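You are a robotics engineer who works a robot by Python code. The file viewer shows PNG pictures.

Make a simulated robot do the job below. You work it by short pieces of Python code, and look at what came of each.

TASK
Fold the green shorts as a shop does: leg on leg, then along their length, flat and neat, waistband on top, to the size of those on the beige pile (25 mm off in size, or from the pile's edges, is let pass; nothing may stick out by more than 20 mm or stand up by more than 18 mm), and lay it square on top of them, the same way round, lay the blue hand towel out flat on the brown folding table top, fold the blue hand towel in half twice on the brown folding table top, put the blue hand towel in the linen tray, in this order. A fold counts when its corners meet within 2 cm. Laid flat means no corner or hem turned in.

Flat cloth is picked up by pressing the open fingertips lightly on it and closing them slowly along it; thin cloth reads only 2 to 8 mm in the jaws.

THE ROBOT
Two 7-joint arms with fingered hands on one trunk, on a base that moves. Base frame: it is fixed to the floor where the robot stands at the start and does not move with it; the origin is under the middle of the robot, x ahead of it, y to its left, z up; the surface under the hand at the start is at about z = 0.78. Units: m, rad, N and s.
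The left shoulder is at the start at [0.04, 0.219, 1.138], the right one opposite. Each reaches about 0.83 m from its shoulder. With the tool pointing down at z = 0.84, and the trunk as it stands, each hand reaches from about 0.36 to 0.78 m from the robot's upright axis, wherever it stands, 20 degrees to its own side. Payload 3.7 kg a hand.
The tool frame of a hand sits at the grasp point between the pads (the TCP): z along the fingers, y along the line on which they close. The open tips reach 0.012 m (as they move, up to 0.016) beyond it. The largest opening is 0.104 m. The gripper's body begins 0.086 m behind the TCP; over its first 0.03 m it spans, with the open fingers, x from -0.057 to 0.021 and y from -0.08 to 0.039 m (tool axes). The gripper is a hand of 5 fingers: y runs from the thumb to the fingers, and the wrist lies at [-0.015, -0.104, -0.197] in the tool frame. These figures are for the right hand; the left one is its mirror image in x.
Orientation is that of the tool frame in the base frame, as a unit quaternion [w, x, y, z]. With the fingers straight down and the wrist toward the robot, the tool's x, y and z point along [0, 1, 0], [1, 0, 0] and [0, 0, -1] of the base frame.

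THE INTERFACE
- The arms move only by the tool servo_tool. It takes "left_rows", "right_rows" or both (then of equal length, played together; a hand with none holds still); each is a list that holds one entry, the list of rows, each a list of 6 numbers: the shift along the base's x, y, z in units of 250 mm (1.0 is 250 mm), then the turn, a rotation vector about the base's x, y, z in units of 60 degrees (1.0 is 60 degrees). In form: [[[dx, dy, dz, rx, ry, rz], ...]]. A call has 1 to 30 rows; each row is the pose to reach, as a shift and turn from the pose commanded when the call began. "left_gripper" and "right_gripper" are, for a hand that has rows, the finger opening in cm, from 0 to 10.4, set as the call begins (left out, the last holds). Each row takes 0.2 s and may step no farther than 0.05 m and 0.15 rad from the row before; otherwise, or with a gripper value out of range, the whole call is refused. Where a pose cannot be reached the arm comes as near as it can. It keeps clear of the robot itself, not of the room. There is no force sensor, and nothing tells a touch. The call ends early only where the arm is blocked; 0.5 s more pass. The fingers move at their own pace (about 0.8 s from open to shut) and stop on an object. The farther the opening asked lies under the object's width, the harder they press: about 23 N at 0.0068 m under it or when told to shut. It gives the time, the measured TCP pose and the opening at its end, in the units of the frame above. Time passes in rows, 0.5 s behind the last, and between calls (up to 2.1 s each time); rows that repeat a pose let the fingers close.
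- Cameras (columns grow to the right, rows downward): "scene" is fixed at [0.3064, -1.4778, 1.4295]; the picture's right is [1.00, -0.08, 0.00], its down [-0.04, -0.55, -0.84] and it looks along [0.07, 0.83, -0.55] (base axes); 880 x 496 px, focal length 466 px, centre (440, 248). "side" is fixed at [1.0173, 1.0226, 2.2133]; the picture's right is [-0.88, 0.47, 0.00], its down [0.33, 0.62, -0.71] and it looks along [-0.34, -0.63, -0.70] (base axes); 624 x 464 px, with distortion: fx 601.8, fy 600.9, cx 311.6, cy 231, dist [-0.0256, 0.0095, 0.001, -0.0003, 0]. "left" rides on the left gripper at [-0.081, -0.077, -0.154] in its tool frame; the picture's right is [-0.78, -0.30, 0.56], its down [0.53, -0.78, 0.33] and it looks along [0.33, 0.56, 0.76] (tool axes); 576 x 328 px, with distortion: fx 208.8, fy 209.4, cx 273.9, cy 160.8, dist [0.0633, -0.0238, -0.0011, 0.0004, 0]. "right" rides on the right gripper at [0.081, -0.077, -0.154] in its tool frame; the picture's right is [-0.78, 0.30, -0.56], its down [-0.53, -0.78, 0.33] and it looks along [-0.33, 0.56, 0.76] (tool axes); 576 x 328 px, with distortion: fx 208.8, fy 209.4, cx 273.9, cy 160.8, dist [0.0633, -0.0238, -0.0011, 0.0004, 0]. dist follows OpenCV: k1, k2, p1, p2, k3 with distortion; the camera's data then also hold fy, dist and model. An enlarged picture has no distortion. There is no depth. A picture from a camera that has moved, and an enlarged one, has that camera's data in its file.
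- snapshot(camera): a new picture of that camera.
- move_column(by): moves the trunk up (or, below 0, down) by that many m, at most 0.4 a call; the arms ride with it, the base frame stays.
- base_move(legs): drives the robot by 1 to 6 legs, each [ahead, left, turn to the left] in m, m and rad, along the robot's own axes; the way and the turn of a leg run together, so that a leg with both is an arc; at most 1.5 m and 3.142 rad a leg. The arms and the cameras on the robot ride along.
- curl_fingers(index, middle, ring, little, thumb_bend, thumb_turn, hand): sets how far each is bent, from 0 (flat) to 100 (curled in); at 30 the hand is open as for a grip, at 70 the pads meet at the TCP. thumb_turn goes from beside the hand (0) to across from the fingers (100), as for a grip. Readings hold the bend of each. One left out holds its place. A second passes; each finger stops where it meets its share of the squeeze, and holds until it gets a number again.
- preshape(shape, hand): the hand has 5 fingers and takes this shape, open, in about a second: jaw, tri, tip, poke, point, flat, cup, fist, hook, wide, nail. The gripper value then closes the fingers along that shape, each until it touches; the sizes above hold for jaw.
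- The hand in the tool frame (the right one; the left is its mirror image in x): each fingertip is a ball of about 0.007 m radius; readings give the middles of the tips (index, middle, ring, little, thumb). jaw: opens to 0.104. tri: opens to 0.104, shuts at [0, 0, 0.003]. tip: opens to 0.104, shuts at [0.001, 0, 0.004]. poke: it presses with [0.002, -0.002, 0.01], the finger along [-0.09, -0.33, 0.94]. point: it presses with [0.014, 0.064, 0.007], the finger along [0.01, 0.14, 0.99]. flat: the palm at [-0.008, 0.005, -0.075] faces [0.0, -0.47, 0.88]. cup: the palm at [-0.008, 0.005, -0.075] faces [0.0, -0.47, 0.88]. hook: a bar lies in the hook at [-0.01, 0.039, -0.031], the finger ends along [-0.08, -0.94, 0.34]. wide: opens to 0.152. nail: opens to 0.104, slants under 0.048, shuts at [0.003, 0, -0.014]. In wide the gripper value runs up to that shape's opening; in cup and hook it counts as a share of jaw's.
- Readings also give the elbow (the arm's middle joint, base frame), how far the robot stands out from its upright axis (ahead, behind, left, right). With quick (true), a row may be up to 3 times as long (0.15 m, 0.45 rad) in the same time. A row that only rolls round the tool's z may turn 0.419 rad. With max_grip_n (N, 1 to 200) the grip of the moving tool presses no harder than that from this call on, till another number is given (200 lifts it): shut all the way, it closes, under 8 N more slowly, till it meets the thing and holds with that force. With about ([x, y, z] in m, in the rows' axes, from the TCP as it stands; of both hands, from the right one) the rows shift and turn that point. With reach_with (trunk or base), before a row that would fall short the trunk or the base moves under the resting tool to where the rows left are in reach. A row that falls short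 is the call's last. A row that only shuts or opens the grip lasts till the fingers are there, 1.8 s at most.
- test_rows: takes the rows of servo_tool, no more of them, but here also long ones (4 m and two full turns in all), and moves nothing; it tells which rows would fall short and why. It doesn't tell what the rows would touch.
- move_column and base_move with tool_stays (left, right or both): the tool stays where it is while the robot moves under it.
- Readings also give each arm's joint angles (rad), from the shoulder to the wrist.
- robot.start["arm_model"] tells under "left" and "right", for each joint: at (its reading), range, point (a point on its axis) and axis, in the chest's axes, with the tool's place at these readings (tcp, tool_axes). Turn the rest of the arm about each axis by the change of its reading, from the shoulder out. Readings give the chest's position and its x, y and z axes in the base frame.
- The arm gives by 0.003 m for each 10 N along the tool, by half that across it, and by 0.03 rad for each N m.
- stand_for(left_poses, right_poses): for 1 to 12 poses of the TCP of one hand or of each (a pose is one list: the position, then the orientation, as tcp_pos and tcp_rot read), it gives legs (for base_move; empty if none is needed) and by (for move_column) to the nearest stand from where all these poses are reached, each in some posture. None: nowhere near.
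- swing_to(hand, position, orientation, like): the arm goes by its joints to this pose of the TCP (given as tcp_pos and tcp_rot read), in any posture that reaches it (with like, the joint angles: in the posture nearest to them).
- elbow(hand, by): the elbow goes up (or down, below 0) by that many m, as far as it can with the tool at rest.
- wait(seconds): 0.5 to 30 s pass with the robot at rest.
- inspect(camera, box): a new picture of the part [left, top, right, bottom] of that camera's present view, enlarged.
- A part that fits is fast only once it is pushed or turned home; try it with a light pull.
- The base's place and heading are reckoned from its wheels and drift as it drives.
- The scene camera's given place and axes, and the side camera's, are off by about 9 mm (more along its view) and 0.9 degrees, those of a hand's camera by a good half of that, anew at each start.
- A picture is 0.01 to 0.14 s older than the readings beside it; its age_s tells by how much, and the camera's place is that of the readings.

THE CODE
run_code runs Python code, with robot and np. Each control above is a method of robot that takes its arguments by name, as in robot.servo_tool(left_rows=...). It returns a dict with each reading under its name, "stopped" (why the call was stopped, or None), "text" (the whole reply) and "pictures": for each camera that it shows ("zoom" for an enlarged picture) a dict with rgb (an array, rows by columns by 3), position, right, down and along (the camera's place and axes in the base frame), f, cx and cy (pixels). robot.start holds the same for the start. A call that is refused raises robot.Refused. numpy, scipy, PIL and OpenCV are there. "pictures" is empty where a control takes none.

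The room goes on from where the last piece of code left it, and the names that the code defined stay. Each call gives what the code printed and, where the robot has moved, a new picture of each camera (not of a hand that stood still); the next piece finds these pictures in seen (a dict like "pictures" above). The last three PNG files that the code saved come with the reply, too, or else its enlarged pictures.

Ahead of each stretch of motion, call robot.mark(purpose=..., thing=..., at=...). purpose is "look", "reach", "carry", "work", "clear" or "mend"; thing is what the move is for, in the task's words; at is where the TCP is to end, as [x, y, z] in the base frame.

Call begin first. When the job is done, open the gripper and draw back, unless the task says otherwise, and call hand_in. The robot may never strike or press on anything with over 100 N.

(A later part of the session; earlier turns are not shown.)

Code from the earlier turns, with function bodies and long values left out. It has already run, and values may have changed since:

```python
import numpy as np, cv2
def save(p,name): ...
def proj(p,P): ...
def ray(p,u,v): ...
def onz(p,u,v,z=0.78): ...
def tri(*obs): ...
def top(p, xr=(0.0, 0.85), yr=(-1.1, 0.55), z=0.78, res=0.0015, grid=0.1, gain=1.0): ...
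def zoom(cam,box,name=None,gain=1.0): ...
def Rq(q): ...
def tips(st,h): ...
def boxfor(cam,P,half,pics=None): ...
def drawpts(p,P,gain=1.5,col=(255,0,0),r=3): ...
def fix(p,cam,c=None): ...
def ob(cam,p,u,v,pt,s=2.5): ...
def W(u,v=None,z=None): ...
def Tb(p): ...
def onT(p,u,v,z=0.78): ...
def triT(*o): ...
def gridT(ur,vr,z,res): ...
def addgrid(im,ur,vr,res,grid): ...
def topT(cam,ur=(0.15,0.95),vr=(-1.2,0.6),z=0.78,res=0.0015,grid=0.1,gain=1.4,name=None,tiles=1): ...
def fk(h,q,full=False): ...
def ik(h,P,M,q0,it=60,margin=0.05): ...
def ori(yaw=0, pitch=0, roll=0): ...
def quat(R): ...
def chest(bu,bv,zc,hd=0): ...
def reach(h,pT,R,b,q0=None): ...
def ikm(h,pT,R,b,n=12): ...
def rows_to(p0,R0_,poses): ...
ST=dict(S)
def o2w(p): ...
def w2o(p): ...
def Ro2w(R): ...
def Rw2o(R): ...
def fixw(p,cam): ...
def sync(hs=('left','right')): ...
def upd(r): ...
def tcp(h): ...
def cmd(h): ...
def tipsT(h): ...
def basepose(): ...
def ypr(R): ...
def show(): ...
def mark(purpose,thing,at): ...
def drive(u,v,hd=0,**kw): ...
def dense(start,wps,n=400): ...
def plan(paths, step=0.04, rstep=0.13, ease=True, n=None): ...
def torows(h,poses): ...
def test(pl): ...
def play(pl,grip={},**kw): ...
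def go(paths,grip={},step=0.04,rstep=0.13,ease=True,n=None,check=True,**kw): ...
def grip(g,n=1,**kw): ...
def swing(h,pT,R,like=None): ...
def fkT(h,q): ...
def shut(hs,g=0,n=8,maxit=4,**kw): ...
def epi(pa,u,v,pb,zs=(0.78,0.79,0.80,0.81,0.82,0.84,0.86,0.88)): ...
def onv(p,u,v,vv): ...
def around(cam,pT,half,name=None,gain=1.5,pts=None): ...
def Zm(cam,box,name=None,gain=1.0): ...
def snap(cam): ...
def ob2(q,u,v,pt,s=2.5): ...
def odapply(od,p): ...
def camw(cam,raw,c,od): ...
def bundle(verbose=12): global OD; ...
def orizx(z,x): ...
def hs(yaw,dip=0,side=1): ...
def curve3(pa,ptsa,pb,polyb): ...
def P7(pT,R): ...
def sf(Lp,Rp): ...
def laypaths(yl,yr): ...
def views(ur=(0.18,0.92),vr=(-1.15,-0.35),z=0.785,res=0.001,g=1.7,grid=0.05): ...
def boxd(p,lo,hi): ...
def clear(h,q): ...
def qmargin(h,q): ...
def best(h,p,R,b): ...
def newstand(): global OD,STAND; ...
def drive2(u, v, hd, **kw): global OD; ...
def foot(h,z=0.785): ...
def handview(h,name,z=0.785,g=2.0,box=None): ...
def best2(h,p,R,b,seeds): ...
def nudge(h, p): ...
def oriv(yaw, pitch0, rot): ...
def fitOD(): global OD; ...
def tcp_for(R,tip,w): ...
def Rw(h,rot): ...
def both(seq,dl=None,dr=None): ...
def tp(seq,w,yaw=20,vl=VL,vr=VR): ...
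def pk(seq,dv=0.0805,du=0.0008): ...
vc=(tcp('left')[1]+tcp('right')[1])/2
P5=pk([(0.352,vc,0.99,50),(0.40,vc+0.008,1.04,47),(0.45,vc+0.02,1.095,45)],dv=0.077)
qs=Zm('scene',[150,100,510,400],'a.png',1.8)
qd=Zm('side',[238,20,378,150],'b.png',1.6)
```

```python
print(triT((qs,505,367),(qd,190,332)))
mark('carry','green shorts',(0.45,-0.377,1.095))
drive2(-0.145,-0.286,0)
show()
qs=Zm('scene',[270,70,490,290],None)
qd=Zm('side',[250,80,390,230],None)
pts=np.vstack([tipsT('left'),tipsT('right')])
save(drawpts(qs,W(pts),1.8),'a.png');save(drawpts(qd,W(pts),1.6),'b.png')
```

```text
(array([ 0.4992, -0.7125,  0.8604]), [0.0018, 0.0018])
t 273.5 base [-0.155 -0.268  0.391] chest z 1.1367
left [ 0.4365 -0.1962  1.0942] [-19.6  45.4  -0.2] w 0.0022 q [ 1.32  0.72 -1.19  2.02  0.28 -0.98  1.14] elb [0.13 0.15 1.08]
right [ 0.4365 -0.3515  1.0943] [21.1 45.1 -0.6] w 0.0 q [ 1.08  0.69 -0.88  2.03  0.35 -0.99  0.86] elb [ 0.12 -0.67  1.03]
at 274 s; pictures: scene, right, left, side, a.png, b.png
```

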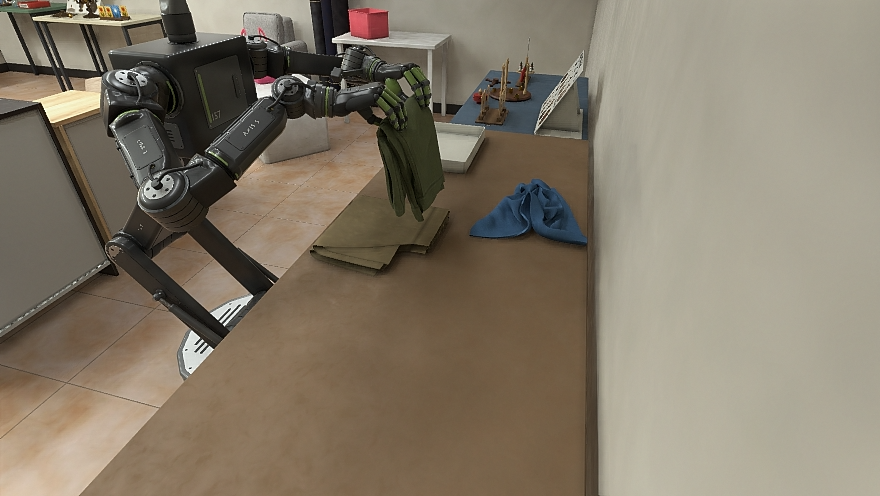

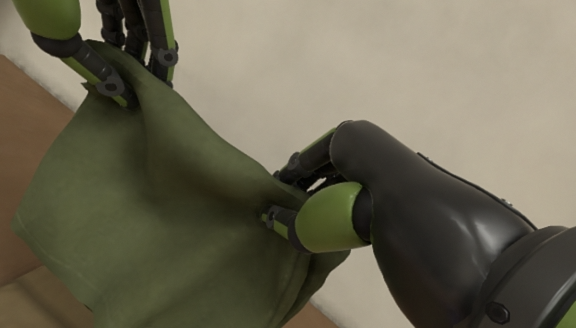

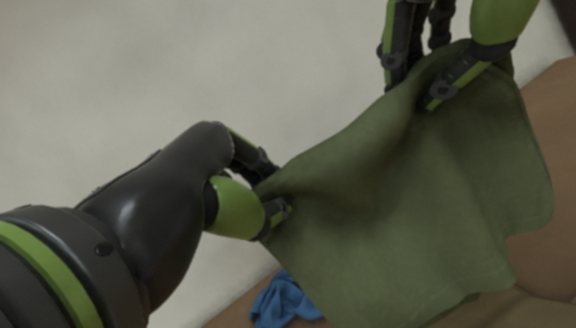

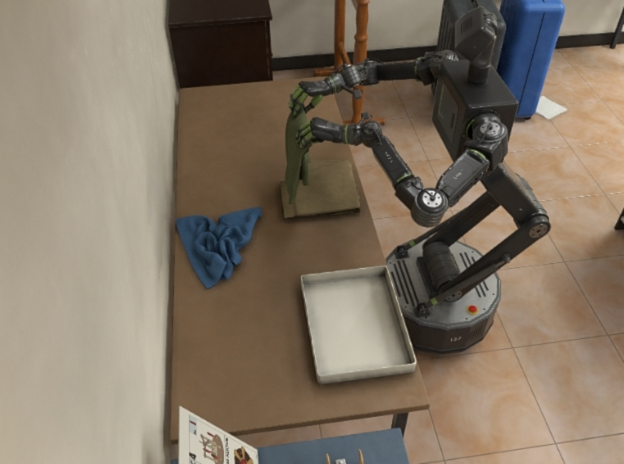

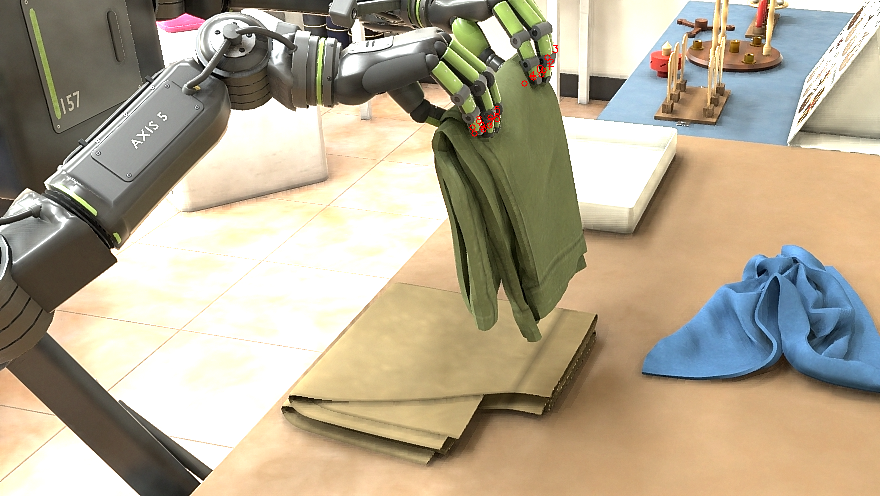

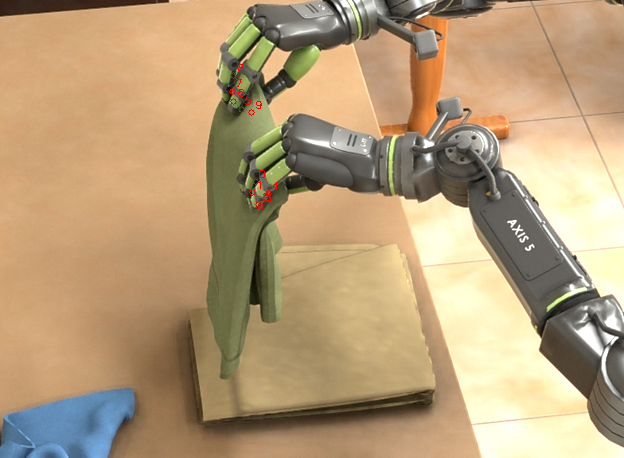

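```python
zs=Zm('scene',[365,62,445,140]);zd=Zm('side',[280,84,344,156])
def side_by_side(q,pts,g):
    a=np.clip(q['rgb']*float(g),0,255).astype(np.uint8);b_=drawpts(q,W(pts),g)
    return np.asarray(a),np.asarray(b_)
a,b_=side_by_side(zs,pts,2.2);save(b_,'a.png')
a,b_=side_by_side(zd,pts,2.0);save(b_,'b.png')
print(proj(zs,W(pts)).round(0).tolist());print(proj(zd,W(pts)).round(0).tolist())
```

```text
[[543.0, 267.0], [567.0, 258.0], [572.0, 250.0], [584.0, 211.0], [519.0, 285.0], [421.0, 381.0], [420.0, 404.0], [403.0, 416.0], [370.0, 410.0], [377.0, 427.0]]
[[243.0, 351.0], [239.0, 374.0], [251.0, 399.0], [255.0, 402.0], [271.0, 376.0], [214.0, 200.0], [199.0, 183.0], [195.0, 163.0], [199.0, 131.0], [236.0, 208.0]]
at 274 s; pictures: a.png, b.png
```

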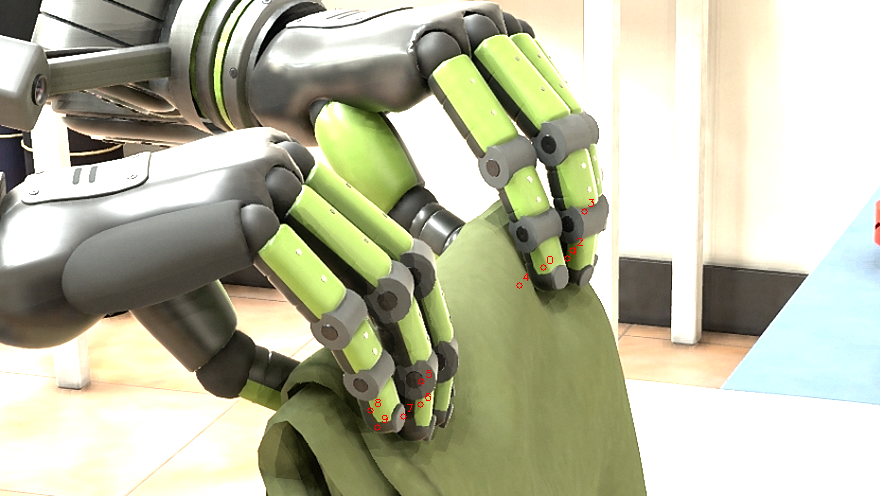

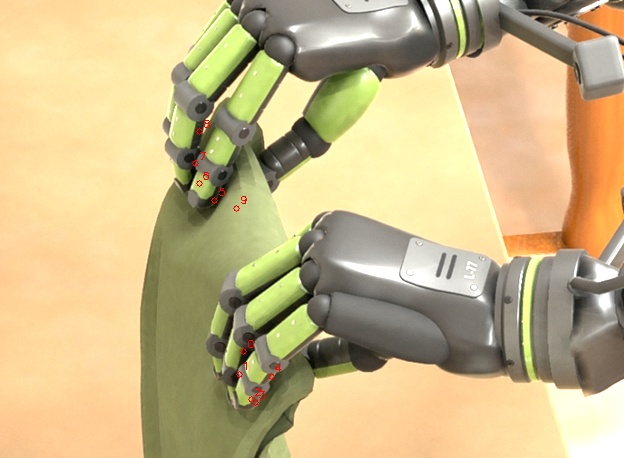

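```python
tl=tips(ST,'left');tr=tips(ST,'right')
ob2(zs,550,273,tl[0]);ob2(zs,578,268,tl[1],4);ob2(zs,385,416,tr[3]);ob2(zs,418,423,tr[2],3)
ob2(zd,201,195,tr[0]);ob2(zd,243,396,tl[3])
fitOD();sync();show()
qs=Zm('scene',[340,100,480,240],'a.png',2.0)
qd=Zm('side',[270,140,340,220],'b.png',1.7)
```

```text
res [ 1.1 -0.2 -0.4 -1.1 -0.2  0.7 -0.4  0.  -0.1  0.1 -0.   0.2] OD [0.0059 0.0099 0.0163] base [-0.1486 -0.2779  0.7946]
t 273.5 base [-0.149 -0.278  0.795] chest z 1.1367
left [ 0.442  -0.2016  1.0942] [-19.2  45.4  -0.2] w 0.0022 q [ 1.32  0.72 -1.19  2.02  0.28 -0.98  1.14] elb [0.13 0.14 1.08]
right [ 0.443  -0.3569  1.0943] [21.5 45.1 -0.6] w 0.0 q [ 1.08  0.69 -0.88  2.03  0.35 -0.99  0.86] elb [ 0.13 -0.68  1.03]
at 274 s; pictures: a.png, b.png
```

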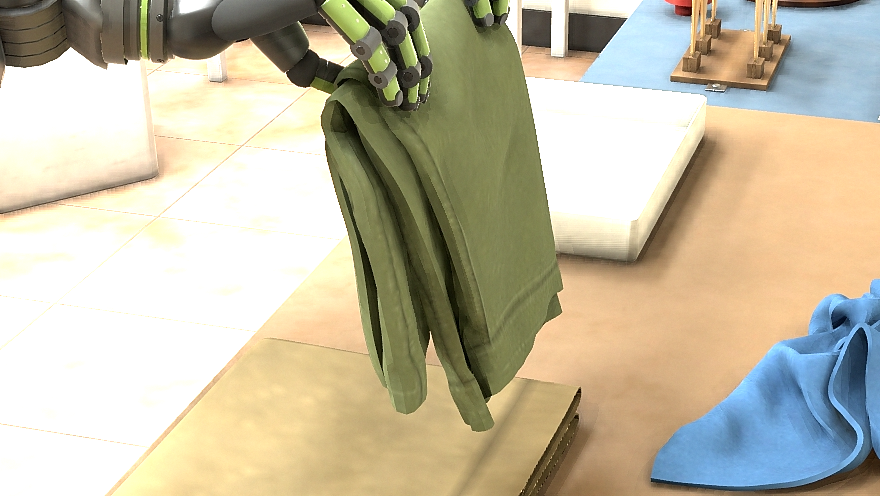

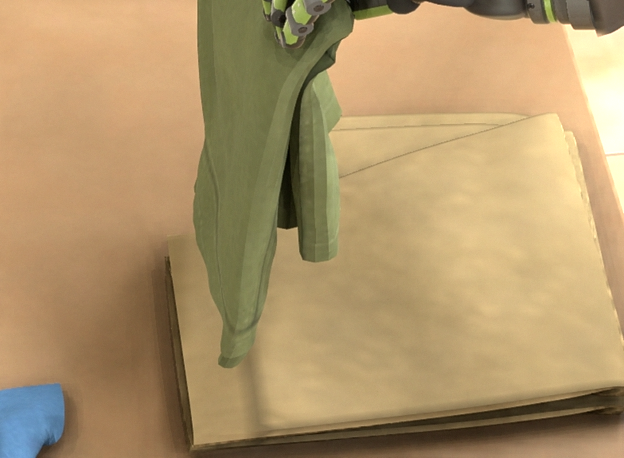

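```python
print('wb left low',triT((qs,561,312),(qd,221,365)))
print('wb left top',triT((qs,562,290),(qd,224,338)))
for pt in[(194,215),(196,235),(205,258),(200,170)]: print('wb right?',pt,triT((qs,491,427),(qd,*pt)))
print('hem right?',triT((qs,405,413),(qd,288,228)))
print('hem left',[np.round(onv(qd,318,261,vv),3).tolist() for vv in(-0.17,-0.18,-0.2)])
print('wb right',[np.round(onv(qs,485,430,vv),3).tolist() for vv in(-0.33,-0.345,-0.36)])
print('hem right',[np.round(onv(qs,405,413,vv),3).tolist() for vv in(-0.40,-0.42,-0.44)])
ql=snap('left');qr=snap('right')
print('hem left (right cam)',triT((qr,12,228),(qd,330,258)))
print('hem right (left cam)',triT((ql,550,222),(qs,400,413)))
```

```text
wb left low (array([ 0.4955, -0.1696,  0.8662]), [0.0001, 0.0001])
wb left top (array([ 0.4945, -0.1706,  0.8855]), [0.0016, 0.0016])
wb right? (194, 215) (array([ 0.4912, -0.3278,  0.8508]), [0.0041, 0.0041])
wb right? (196, 235) (array([ 0.4897, -0.3173,  0.8441]), [0.0059, 0.0059])
wb right? (205, 258) (array([ 0.4858, -0.3041,  0.8361]), [0.006, 0.006])
wb right? (200, 170) (array([ 0.4909, -0.3499,  0.8653]), [0.0029, 0.0029])
hem right? (array([ 0.4294, -0.3173,  0.8443]), [0.0092, 0.0092])
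hem left [[0.437, -0.17, 0.938], [0.436, -0.18, 0.929], [0.434, -0.2, 0.912]]
wb right [[0.483, -0.33, 0.85], [0.488, -0.345, 0.859], [0.493, -0.36, 0.868]]
hem right [[0.451, -0.4, 0.896], [0.459, -0.42, 0.908], [0.466, -0.44, 0.92]]
hem left (right cam) (array([ 0.4277, -0.1841,  0.9265]), [0.0009, 0.0009])
hem right (left cam) (array([ 0.4501, -0.4085,  0.9004]), [0.0007, 0.0007])
at 274 s; pictures: none, as the robot has not moved
```

```python
a=Zm('left',[250,20,576,328],'a.png',2.0);b_=Zm('right',[0,20,360,328],'b.png',2.0)
```

```text
at 274 s; pictures: a.png, b.png
```

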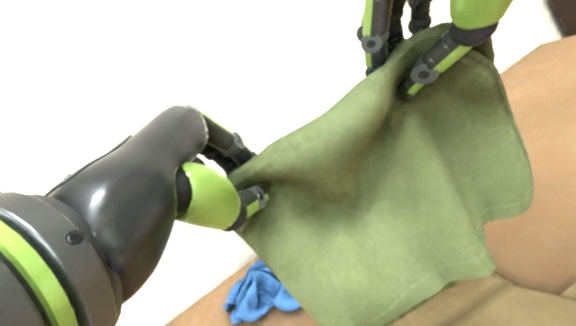

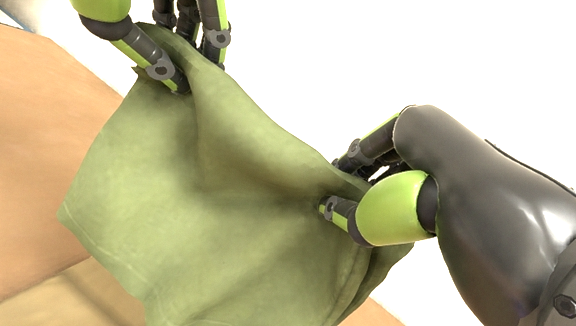

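```python
P6=pk([(0.485,-0.288,1.078,55),(0.50,-0.2945,1.045,62)],dv=0.0787,du=0.001)
mark('carry','green shorts',(0.271,-0.378,0.834))
go(P6,step=0.025,rstep=0.08,check=False)
show()
qs=Zm('scene',[360,110,500,250],'a.png',2.0)
qd=Zm('side',[255,135,335,225],'b.png',1.7)
ql=snap('left');qr=snap('right')
```

```text
t 276.5 base [-0.149 -0.278  0.795] chest z 1.1381
left [ 0.5038 -0.2193  1.0462] [-20.1  61.8   0. ] w 0.0022 q [ 0.97  0.56 -1.05  1.74 -0.42 -0.62  1.39] elb [0.12 0.1  0.99]
right [ 0.4967 -0.374   1.0445] [19.8 61.9  0.2] w 0.0 q [ 0.73  0.56 -0.7   1.81 -0.21 -0.5   1.  ] elb [ 0.09 -0.65  0.94]
at 277 s; pictures: scene, right, left, side, a.png, b.png
```

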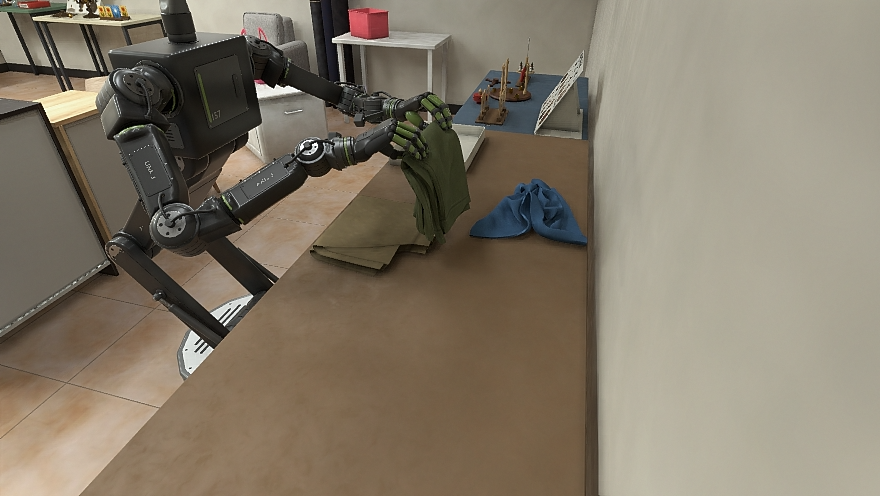

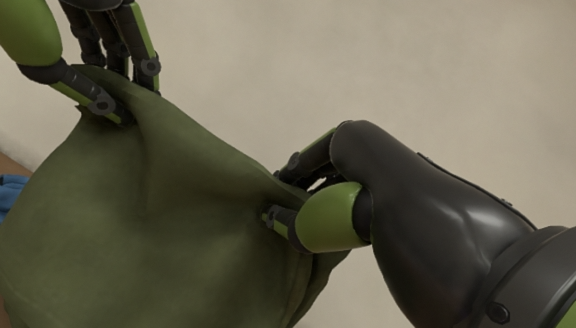

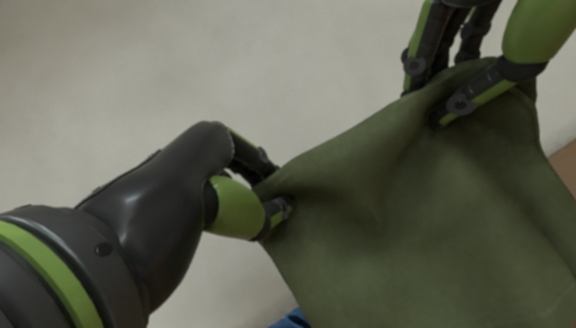

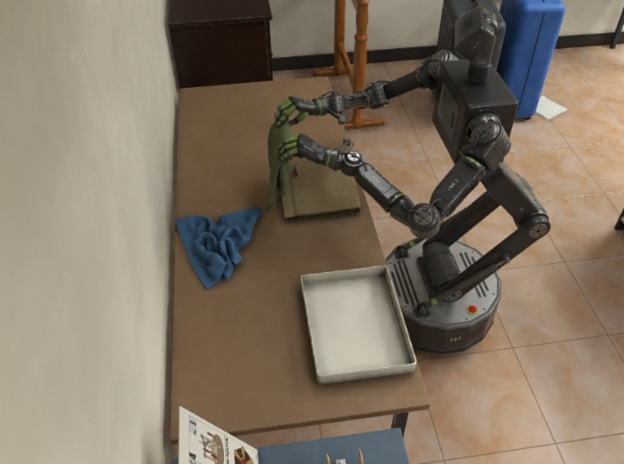

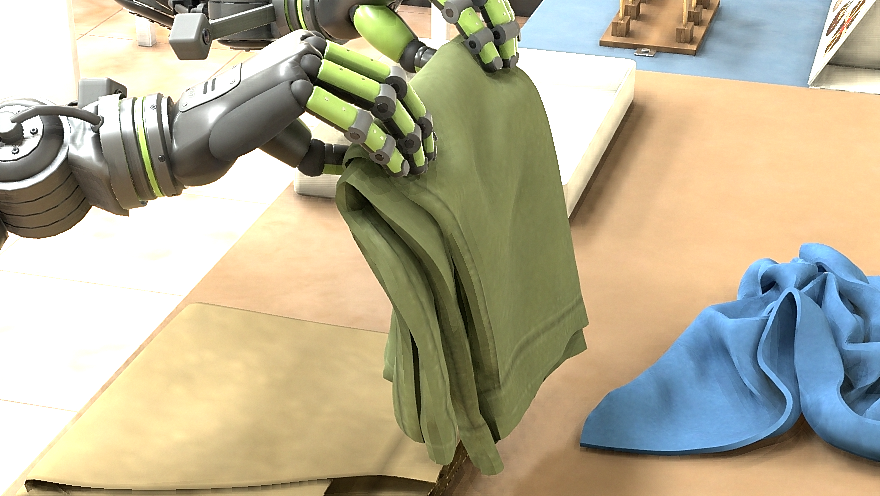

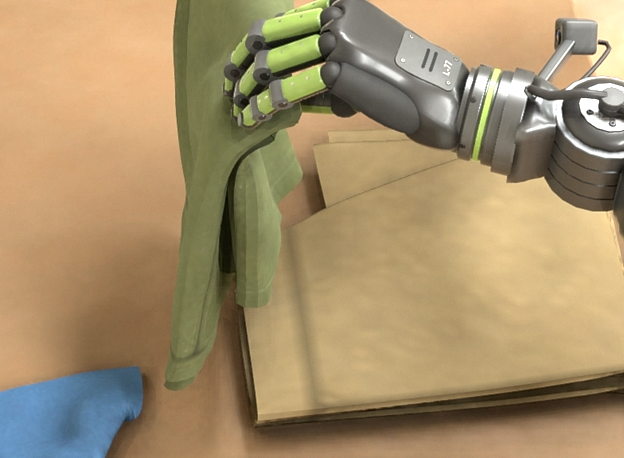

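```python
print('wb left low',triT((qs,586,348),(qd,165,387)))
print('wb right',[np.round(onv(qs,492,474,vv),3).tolist() for vv in(-0.345,-0.36,-0.375)])
print('hem left',[np.round(onv(qd,255,307,vv),3).tolist() for vv in(-0.19,-0.2,-0.21)])
print('hem right',[np.round(onv(qs,443,464,vv),3).tolist() for vv in(-0.42,-0.435,-0.45)],[np.round(onv(qs,415,441,vv),3).tolist() for vv in(-0.42,-0.435)])
print('hem wave',triT((qs,385,372),(qd,300,180)))
```

```text
wb left low (array([ 0.5748, -0.1882,  0.8264]), [0.0013, 0.0013])
wb right [[0.544, -0.345, 0.804], [0.548, -0.36, 0.814], [0.551, -0.375, 0.824]]
hem left [[0.51, -0.19, 0.888], [0.51, -0.2, 0.879], [0.509, -0.21, 0.87]]
hem right [[0.53, -0.42, 0.856], [0.534, -0.435, 0.866], [0.539, -0.45, 0.876]] [[0.512, -0.42, 0.87], [0.516, -0.435, 0.88]]
hem wave (array([ 0.4644, -0.3382,  0.8694]), [0.0008, 0.0008])
at 277 s; pictures: none, as the robot has not moved
```

```python
P7=pk([(0.494,-0.289,1.017,62),(0.481,-0.288,0.994,62),(0.462,-0.288,0.976,62),(0.41,-0.290,0.95,62),(0.37,-0.292,0.925,62)],dv=0.0787,du=0.0)
go(P7,step=0.02,rstep=0.08,check=False)
show()
qs=Zm('scene',[300,140,500,280],'a.png',2.0)
qd=Zm('side',[255,135,375,230],'b.png',1.7)
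```

```text
t 280.4 base [-0.149 -0.278  0.795] chest z 1.1375
left [ 0.3705 -0.2151  0.924 ] [-20.1  61.8   0. ] w 0.0022 q [ 0.46  0.65 -1.01  2.04 -0.95 -0.71  1.58] elb [0.01 0.13 0.91]
right [ 0.37   -0.3741  0.9265] [19.8 61.9  0.2] w 0.0 q [ 0.08  0.48 -0.48  2.08 -0.66 -0.35  1.07] elb [-0.06 -0.63  0.85]
at 281 s; pictures: scene, right, left, side, a.png, b.png
```

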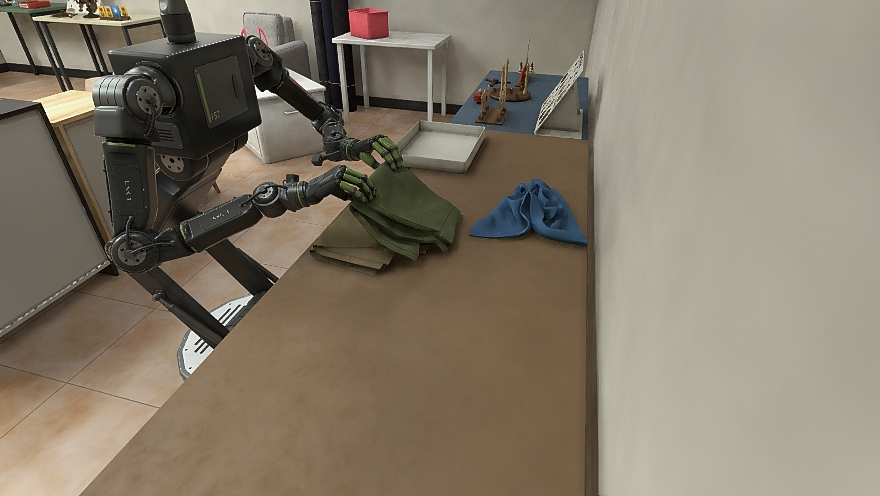

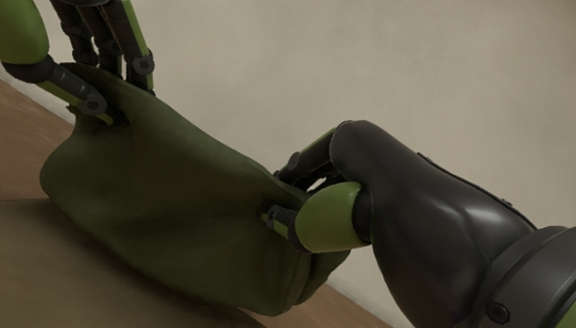

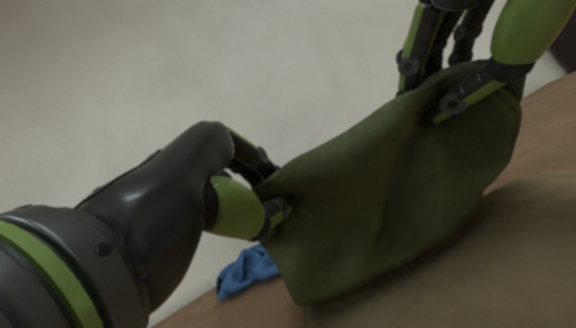

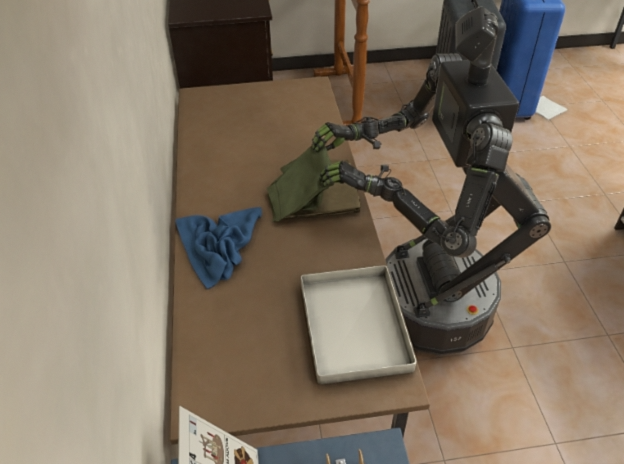

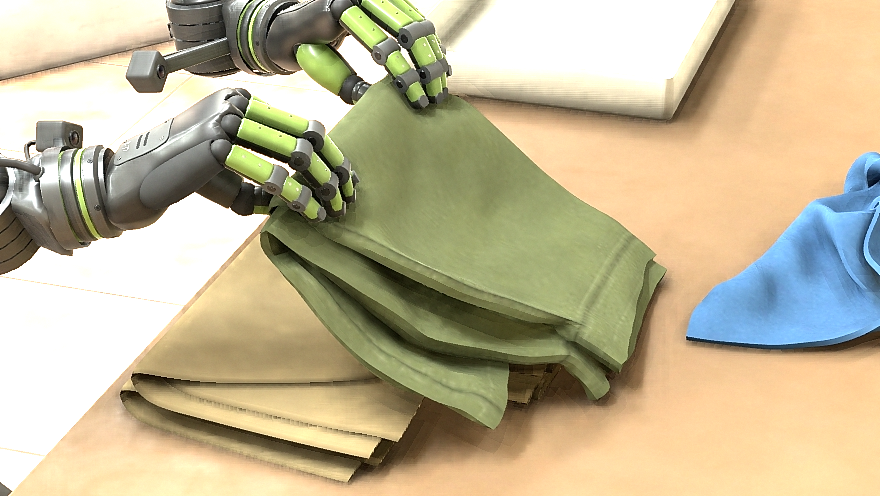

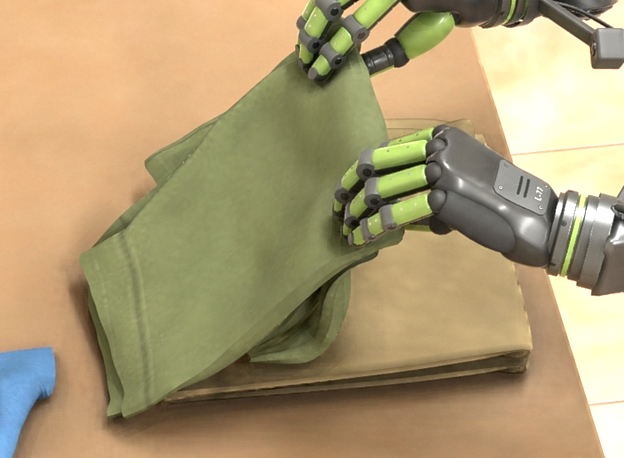

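```python
print('wb left low',triT((qs,666,269),(qd,107,416)))
print('wb left top',triT((qs,654,253),(qd,124,416)))
print('wb right top',triT((qs,620,368),(qd,81,256)))
print('hem right',triT((qs,497,428),(qd,145,163)))
print('hem left',onT(qd,250,360,0.808),onT(qd,310,362,0.808))
print('pile corners',triT((qs,398,441),(qd,393,120)), onT(qd,163,400,0.804), onT(qd,531,348,0.804))
```

```text
wb left low (array([ 0.5545, -0.1729,  0.7906]), [0.0009, 0.0009])
wb left top (array([ 0.5427, -0.1635,  0.798 ]), [0.0012, 0.0012])
wb right top (array([ 0.5581, -0.3366,  0.8011]), [0.0009, 0.0009])
hem right (array([ 0.4996, -0.4345,  0.8047]), [0.001, 0.001])
hem left [ 0.44946743 -0.19654613  0.808     ] [ 0.40732961 -0.18796685  0.808     ]
pile corners (array([ 0.3652, -0.4326,  0.7959]), [0.064, 0.064]) [ 0.51522492 -0.16892089  0.804     ] [ 0.24745601 -0.18278084  0.804     ]
at 281 s; pictures: none, as the robot has not moved
```

```python
P8=pk([(0.335,-0.294,0.897,62),(0.30,-0.296,0.865,62),(0.281,-0.297,0.843,62),(0.274,-0.297,0.834,61)],dv=0.0787,du=0.0015)
go(P8,step=0.018,rstep=0.08,check=False)
show()
qs=Zm('scene',[280,160,470,290],'a.png',2.0)
qd=Zm('side',[265,145,385,230],'b.png',1.7)
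```

```text
t 283.3 base [-0.149 -0.278  0.795] chest z 1.1365
left [ 0.2743 -0.2198  0.8349] [-20.6  61.    0.6] w 0.0022 q [ 0.15  0.67 -1.09  2.03 -1.42 -0.8   1.83] elb [-0.06  0.13  0.88]
right [ 0.2711 -0.3771  0.8351] [19.9 60.9 -0.1] w 0.0 q [-0.43  0.13 -0.18  2.08 -0.99  0.14  1.04] elb [-0.22 -0.53  0.84]
at 283 s; pictures: scene, right, left, side, a.png, b.png
```

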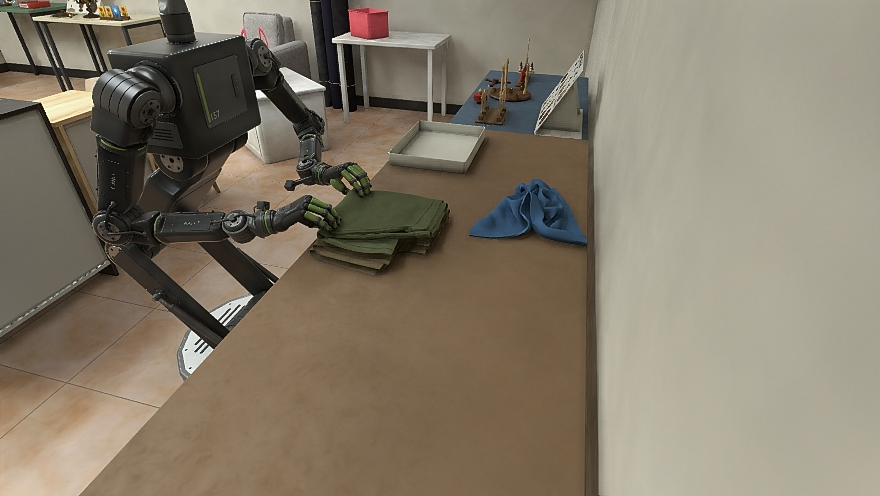

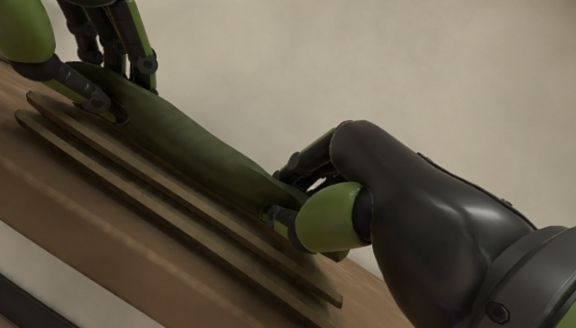

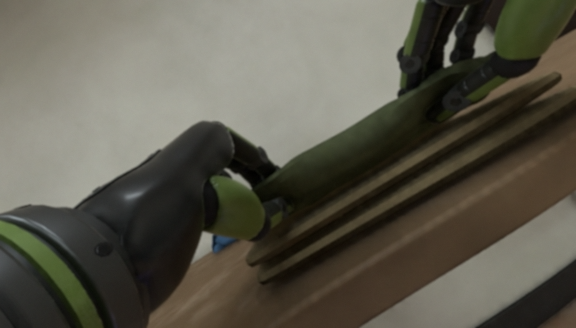

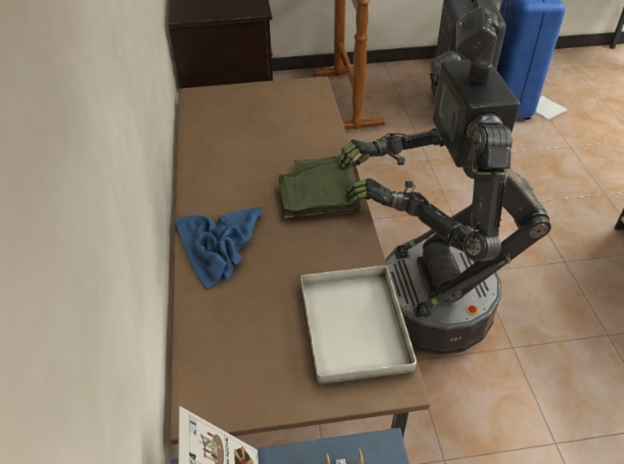

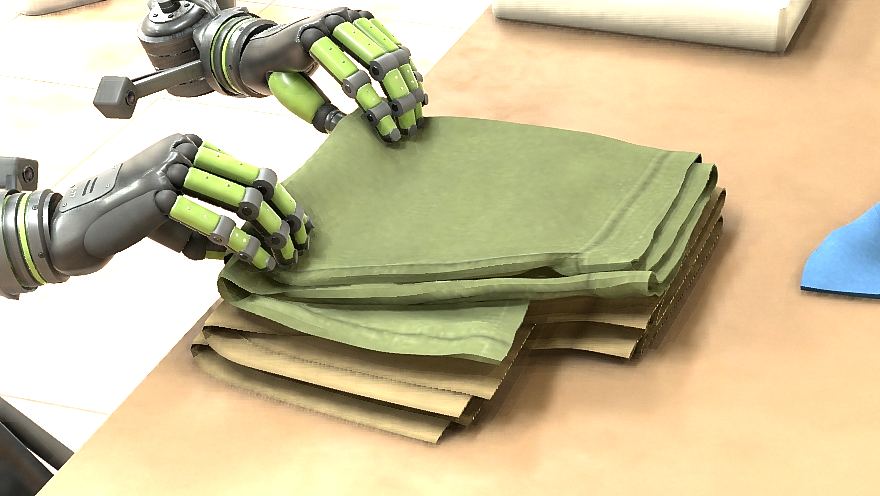

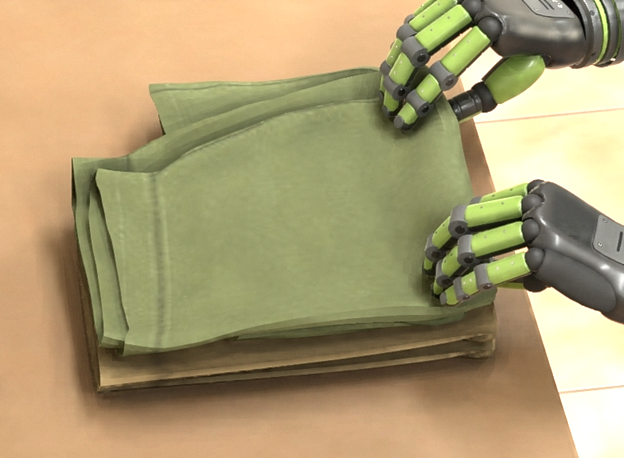

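```python
print('wb left top',triT((qs,700,155),(qd,124,354)))
print('wb left low',triT((qs,716,166),(qd,102,347)))
print('wb right top',triT((qs,639,261),(qd,97,170)))
print('wb right low',triT((qs,650,273),(qd,72,158)))
print('hem right',triT((qs,501,361),(qd,149,85)))
print('pile wb left',triT((qs,724,189),(qd,100,373)),triT((qs,724,189),(qd,98,386)))
print('pile fold left',onT(qd,495,333,0.804))
print('green fold left',[np.round(onT(qd,496,303,z),3).tolist() for z in(0.82,0.83,0.84)])
topT('scene',(0.18,0.60),(-0.55,-0.11),0.818,0.0006,0.05,1.8,'a.png')
topT('side',(0.18,0.60),(-0.55,-0.11),0.818,0.0006,0.05,1.5,'b.png')
```

```text
wb left top (array([ 0.4957, -0.1724,  0.829 ]), [0.0019, 0.0019])
wb left low (array([ 0.5097, -0.1825,  0.8275]), [0.0013, 0.0013])
wb right top (array([ 0.4976, -0.345 ,  0.8411]), [0.0016, 0.0016])
wb right low (array([ 0.5113, -0.3598,  0.8425]), [0.0006, 0.0006])
hem right (array([ 0.4465, -0.4545,  0.8251]), [0.0012, 0.0012])
pile wb left (array([ 0.5136, -0.1786,  0.8078]), [0.0001, 0.0001]) (array([ 0.5139, -0.1715,  0.8036]), [0.0019, 0.0019])
pile fold left [ 0.24865477 -0.18135931  0.804     ]
green fold left [[0.246, -0.193, 0.82], [0.249, -0.182, 0.83], [0.252, -0.172, 0.84]]
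at 283 s; pictures: a.png, b.png
```

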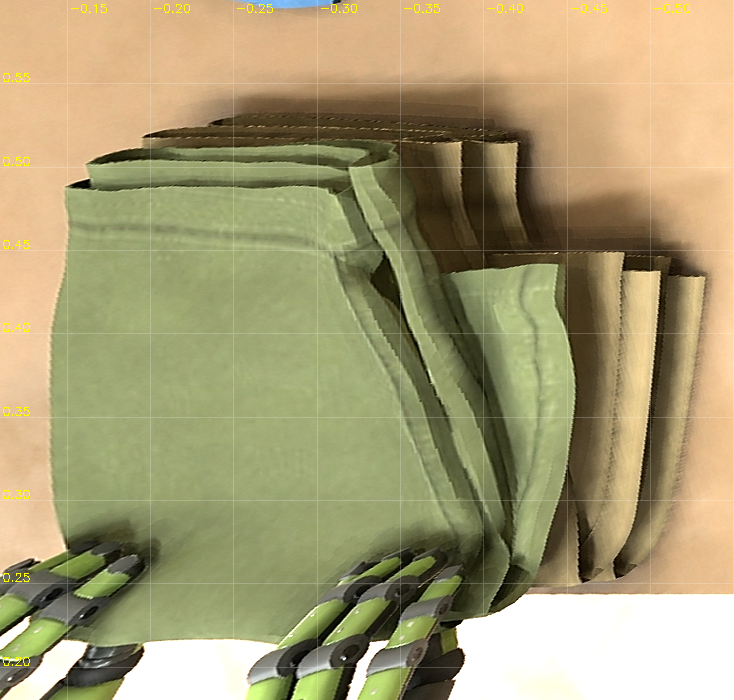

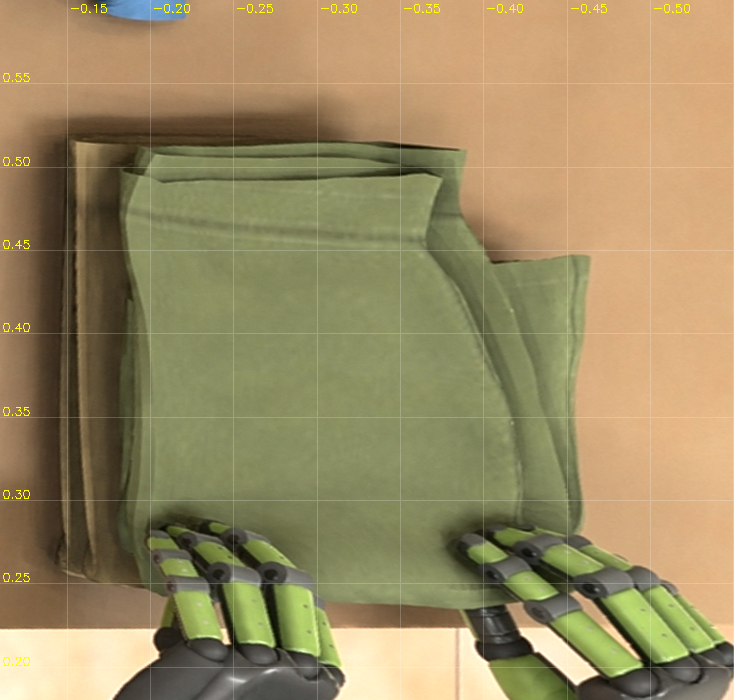

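```python
P9=pk([(0.277,-0.297,0.8455,60),(0.275,-0.297,0.847,60)],dv=0.0787,du=0.0015)
mark('clear','green shorts',(0.205,-0.378,0.85))
pl=plan(P9,n=3,ease=False)
P10=pk([(0.245,-0.297,0.8475,60),(0.205,-0.297,0.85,60)],dv=0.0787,du=0.0015)
for h in pl:
    R=P10[h][0][1];p0=pl[h][-1][0]
    pl[h]=[P9[h][0],P9[h][0],P9[h][1],P9[h][1]]+[(p0+(P10[h][-1][0]-p0)*s,R) for s in(0.1,0.27,0.47,0.68,0.88,1.0)]
play(pl,{'left':3.4,'right':3.4})
show()
qs=Zm('scene',[280,160,470,290],'a.png',2.0)
qd=Zm('side',[265,145,385,230],'b.png',1.7)
```

```text
t 286.4 base [-0.149 -0.278  0.795] chest z 1.137
left [ 0.2059 -0.2185  0.8503] [-20.3  59.8   0.2] w 0.0358 q [ 0.01  0.73 -1.15  2.21 -1.47 -0.89  1.72] elb [-0.1   0.14  0.89]
right [ 0.2019 -0.3785  0.8509] [20.  60.  -0.1] w 0.0339 q [-0.68  0.08 -0.14  2.25 -0.98  0.21  0.97] elb [-0.29 -0.52  0.88]
at 286 s; pictures: scene, right, left, side, a.png, b.png
```

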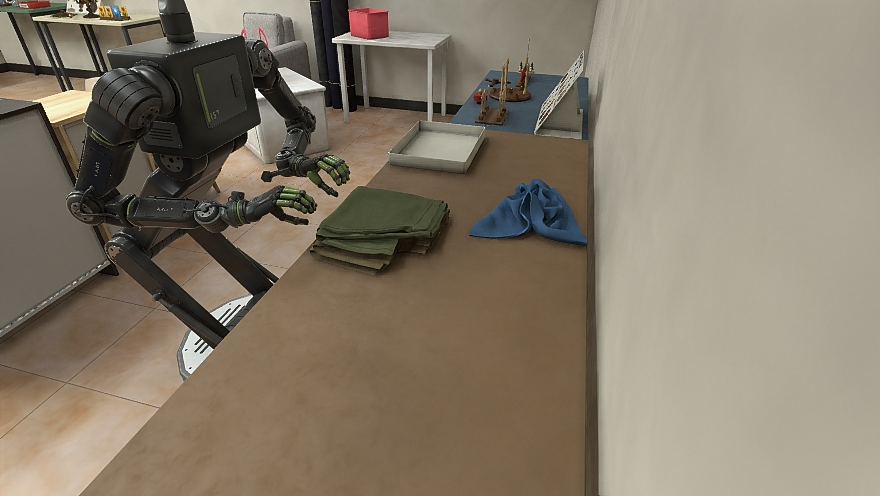

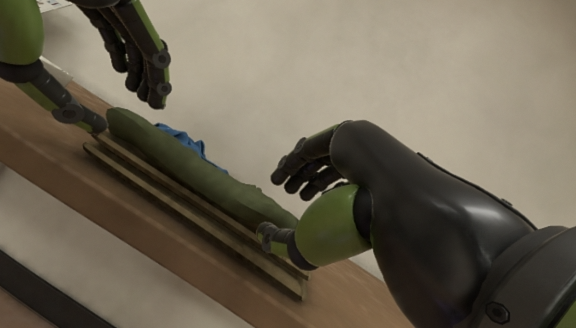

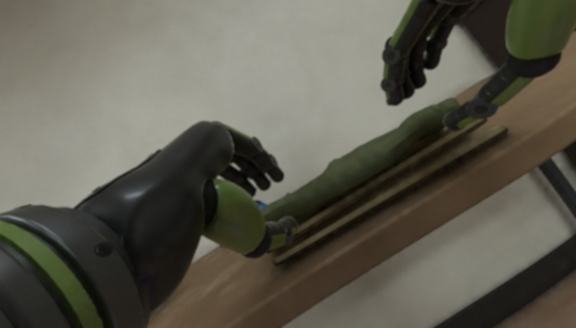

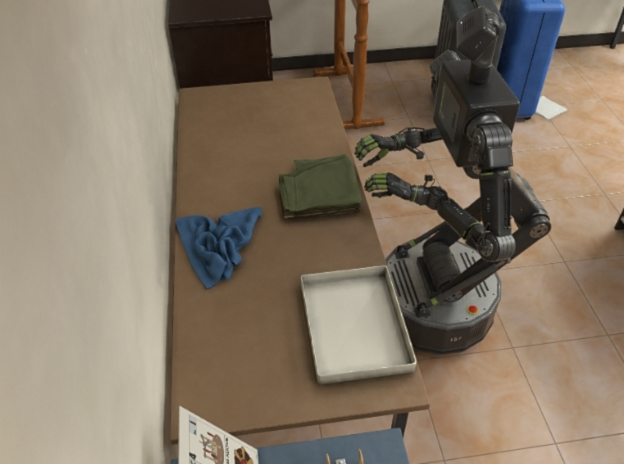

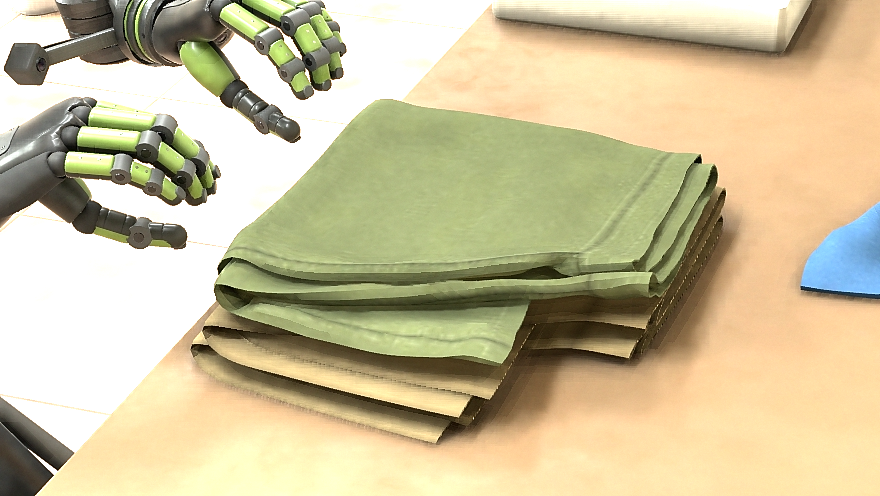

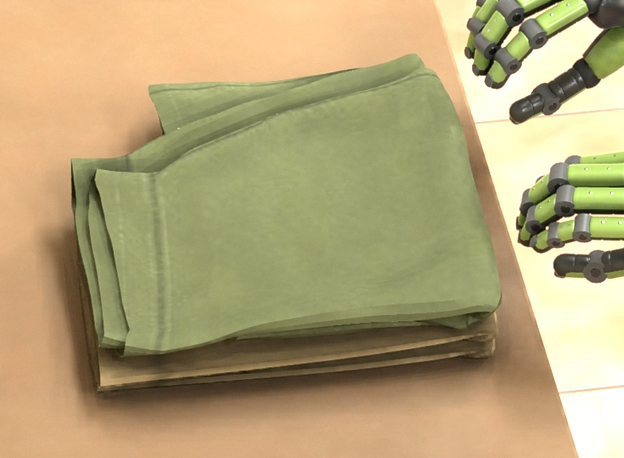

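```python
def rectU(cam,uu,vr,zr,res=0.0004,box=None,gain=2.5,name=None,q=None):
    q=q or Zm(cam,box)
    vs=np.arange(vr[0],vr[1],-res);zs_=np.arange(zr[1],zr[0],-res)
    VV,ZZ=np.meshgrid(vs,zs_);P=np.stack([np.full(VV.size,uu),VV.ravel(),ZZ.ravel()],1)
    px=proj(q,W(P)).astype(np.float32).reshape(*VV.shape,2)
    import cv2
    im=cv2.remap(q['rgb'],px[...,0],px[...,1],cv2.INTER_CUBIC);im=np.ascontiguousarray(np.clip(im*float(gain),0,255).astype(np.uint8))
    for z in np.arange(np.ceil(zr[0]*100)/100,zr[1],0.01):
        y=int((zr[1]-z)/res);cv2.line(im,(0,y),(im.shape[1],y),(255,255,0) if round(z*100)%2==0 else (120,120,120),1) if True else None
        cv2.putText(im,'%.2f'%z,(2,y-2),cv2.FONT_HERSHEY_SIMPLEX,0.35,(255,0,0),1)
    for v in np.arange(np.floor(vr[0]*20)/20,vr[1],-0.05):
        x=int((vr[0]-v)/res);cv2.putText(im,'%.2f'%v,(x,12),cv2.FONT_HERSHEY_SIMPLEX,0.4,(255,0,0),1);cv2.line(im,(x,14),(x,22),(255,0,0),1)
    if name: save(im,name)
    return im,q
i1,ql=rectU('left',0.26,(-0.15,-0.49),(0.77,0.88),box=[240,70,530,290])
i2,qr=rectU('right',0.26,(-0.15,-0.49),(0.77,0.88),box=[60,80,330,320])
print(Tb(ql['position']).round(3),Tb(qr['position']).round(3))
save(np.vstack([i1,i2]),'a.png')
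qs=Zm('scene',[300,205,400,275],'b.png',2.2)
qd=Zm('side',[320,148,372,222],'c.png',1.8)
```

```text
[ 0.014 -0.235  0.86 ] [ 0.016 -0.358  0.862]
at 286 s; pictures: a.png, b.png, c.png
```

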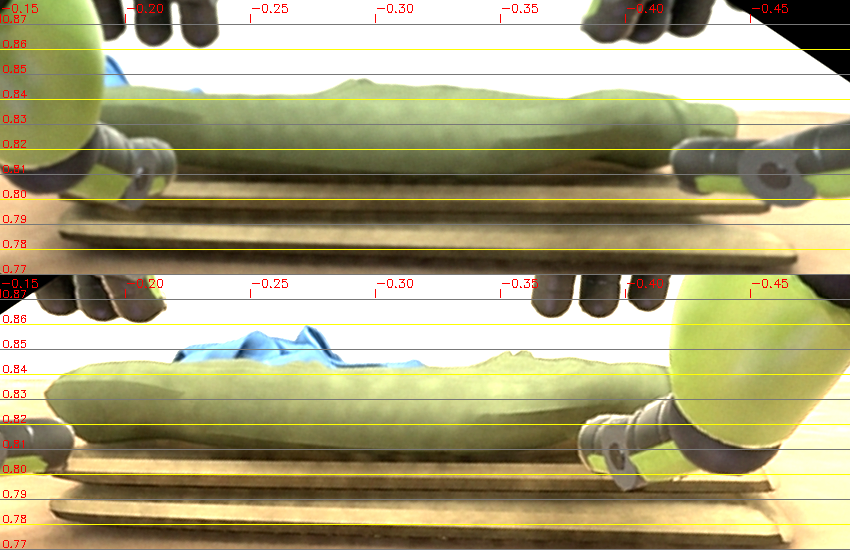

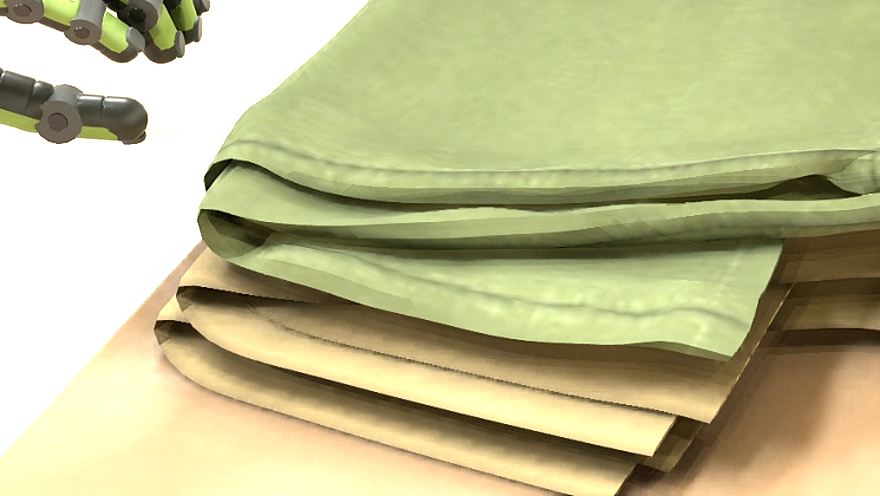

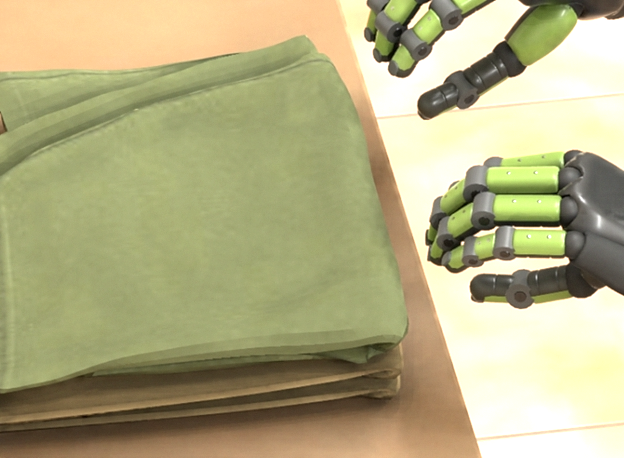

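```python
qs=Zm('scene',[385,190,465,260],'a.png',2.2)
qd=Zm('side',[272,155,312,222],'b.png',1.8)
```

```text
at 286 s; pictures: a.png, b.png
```

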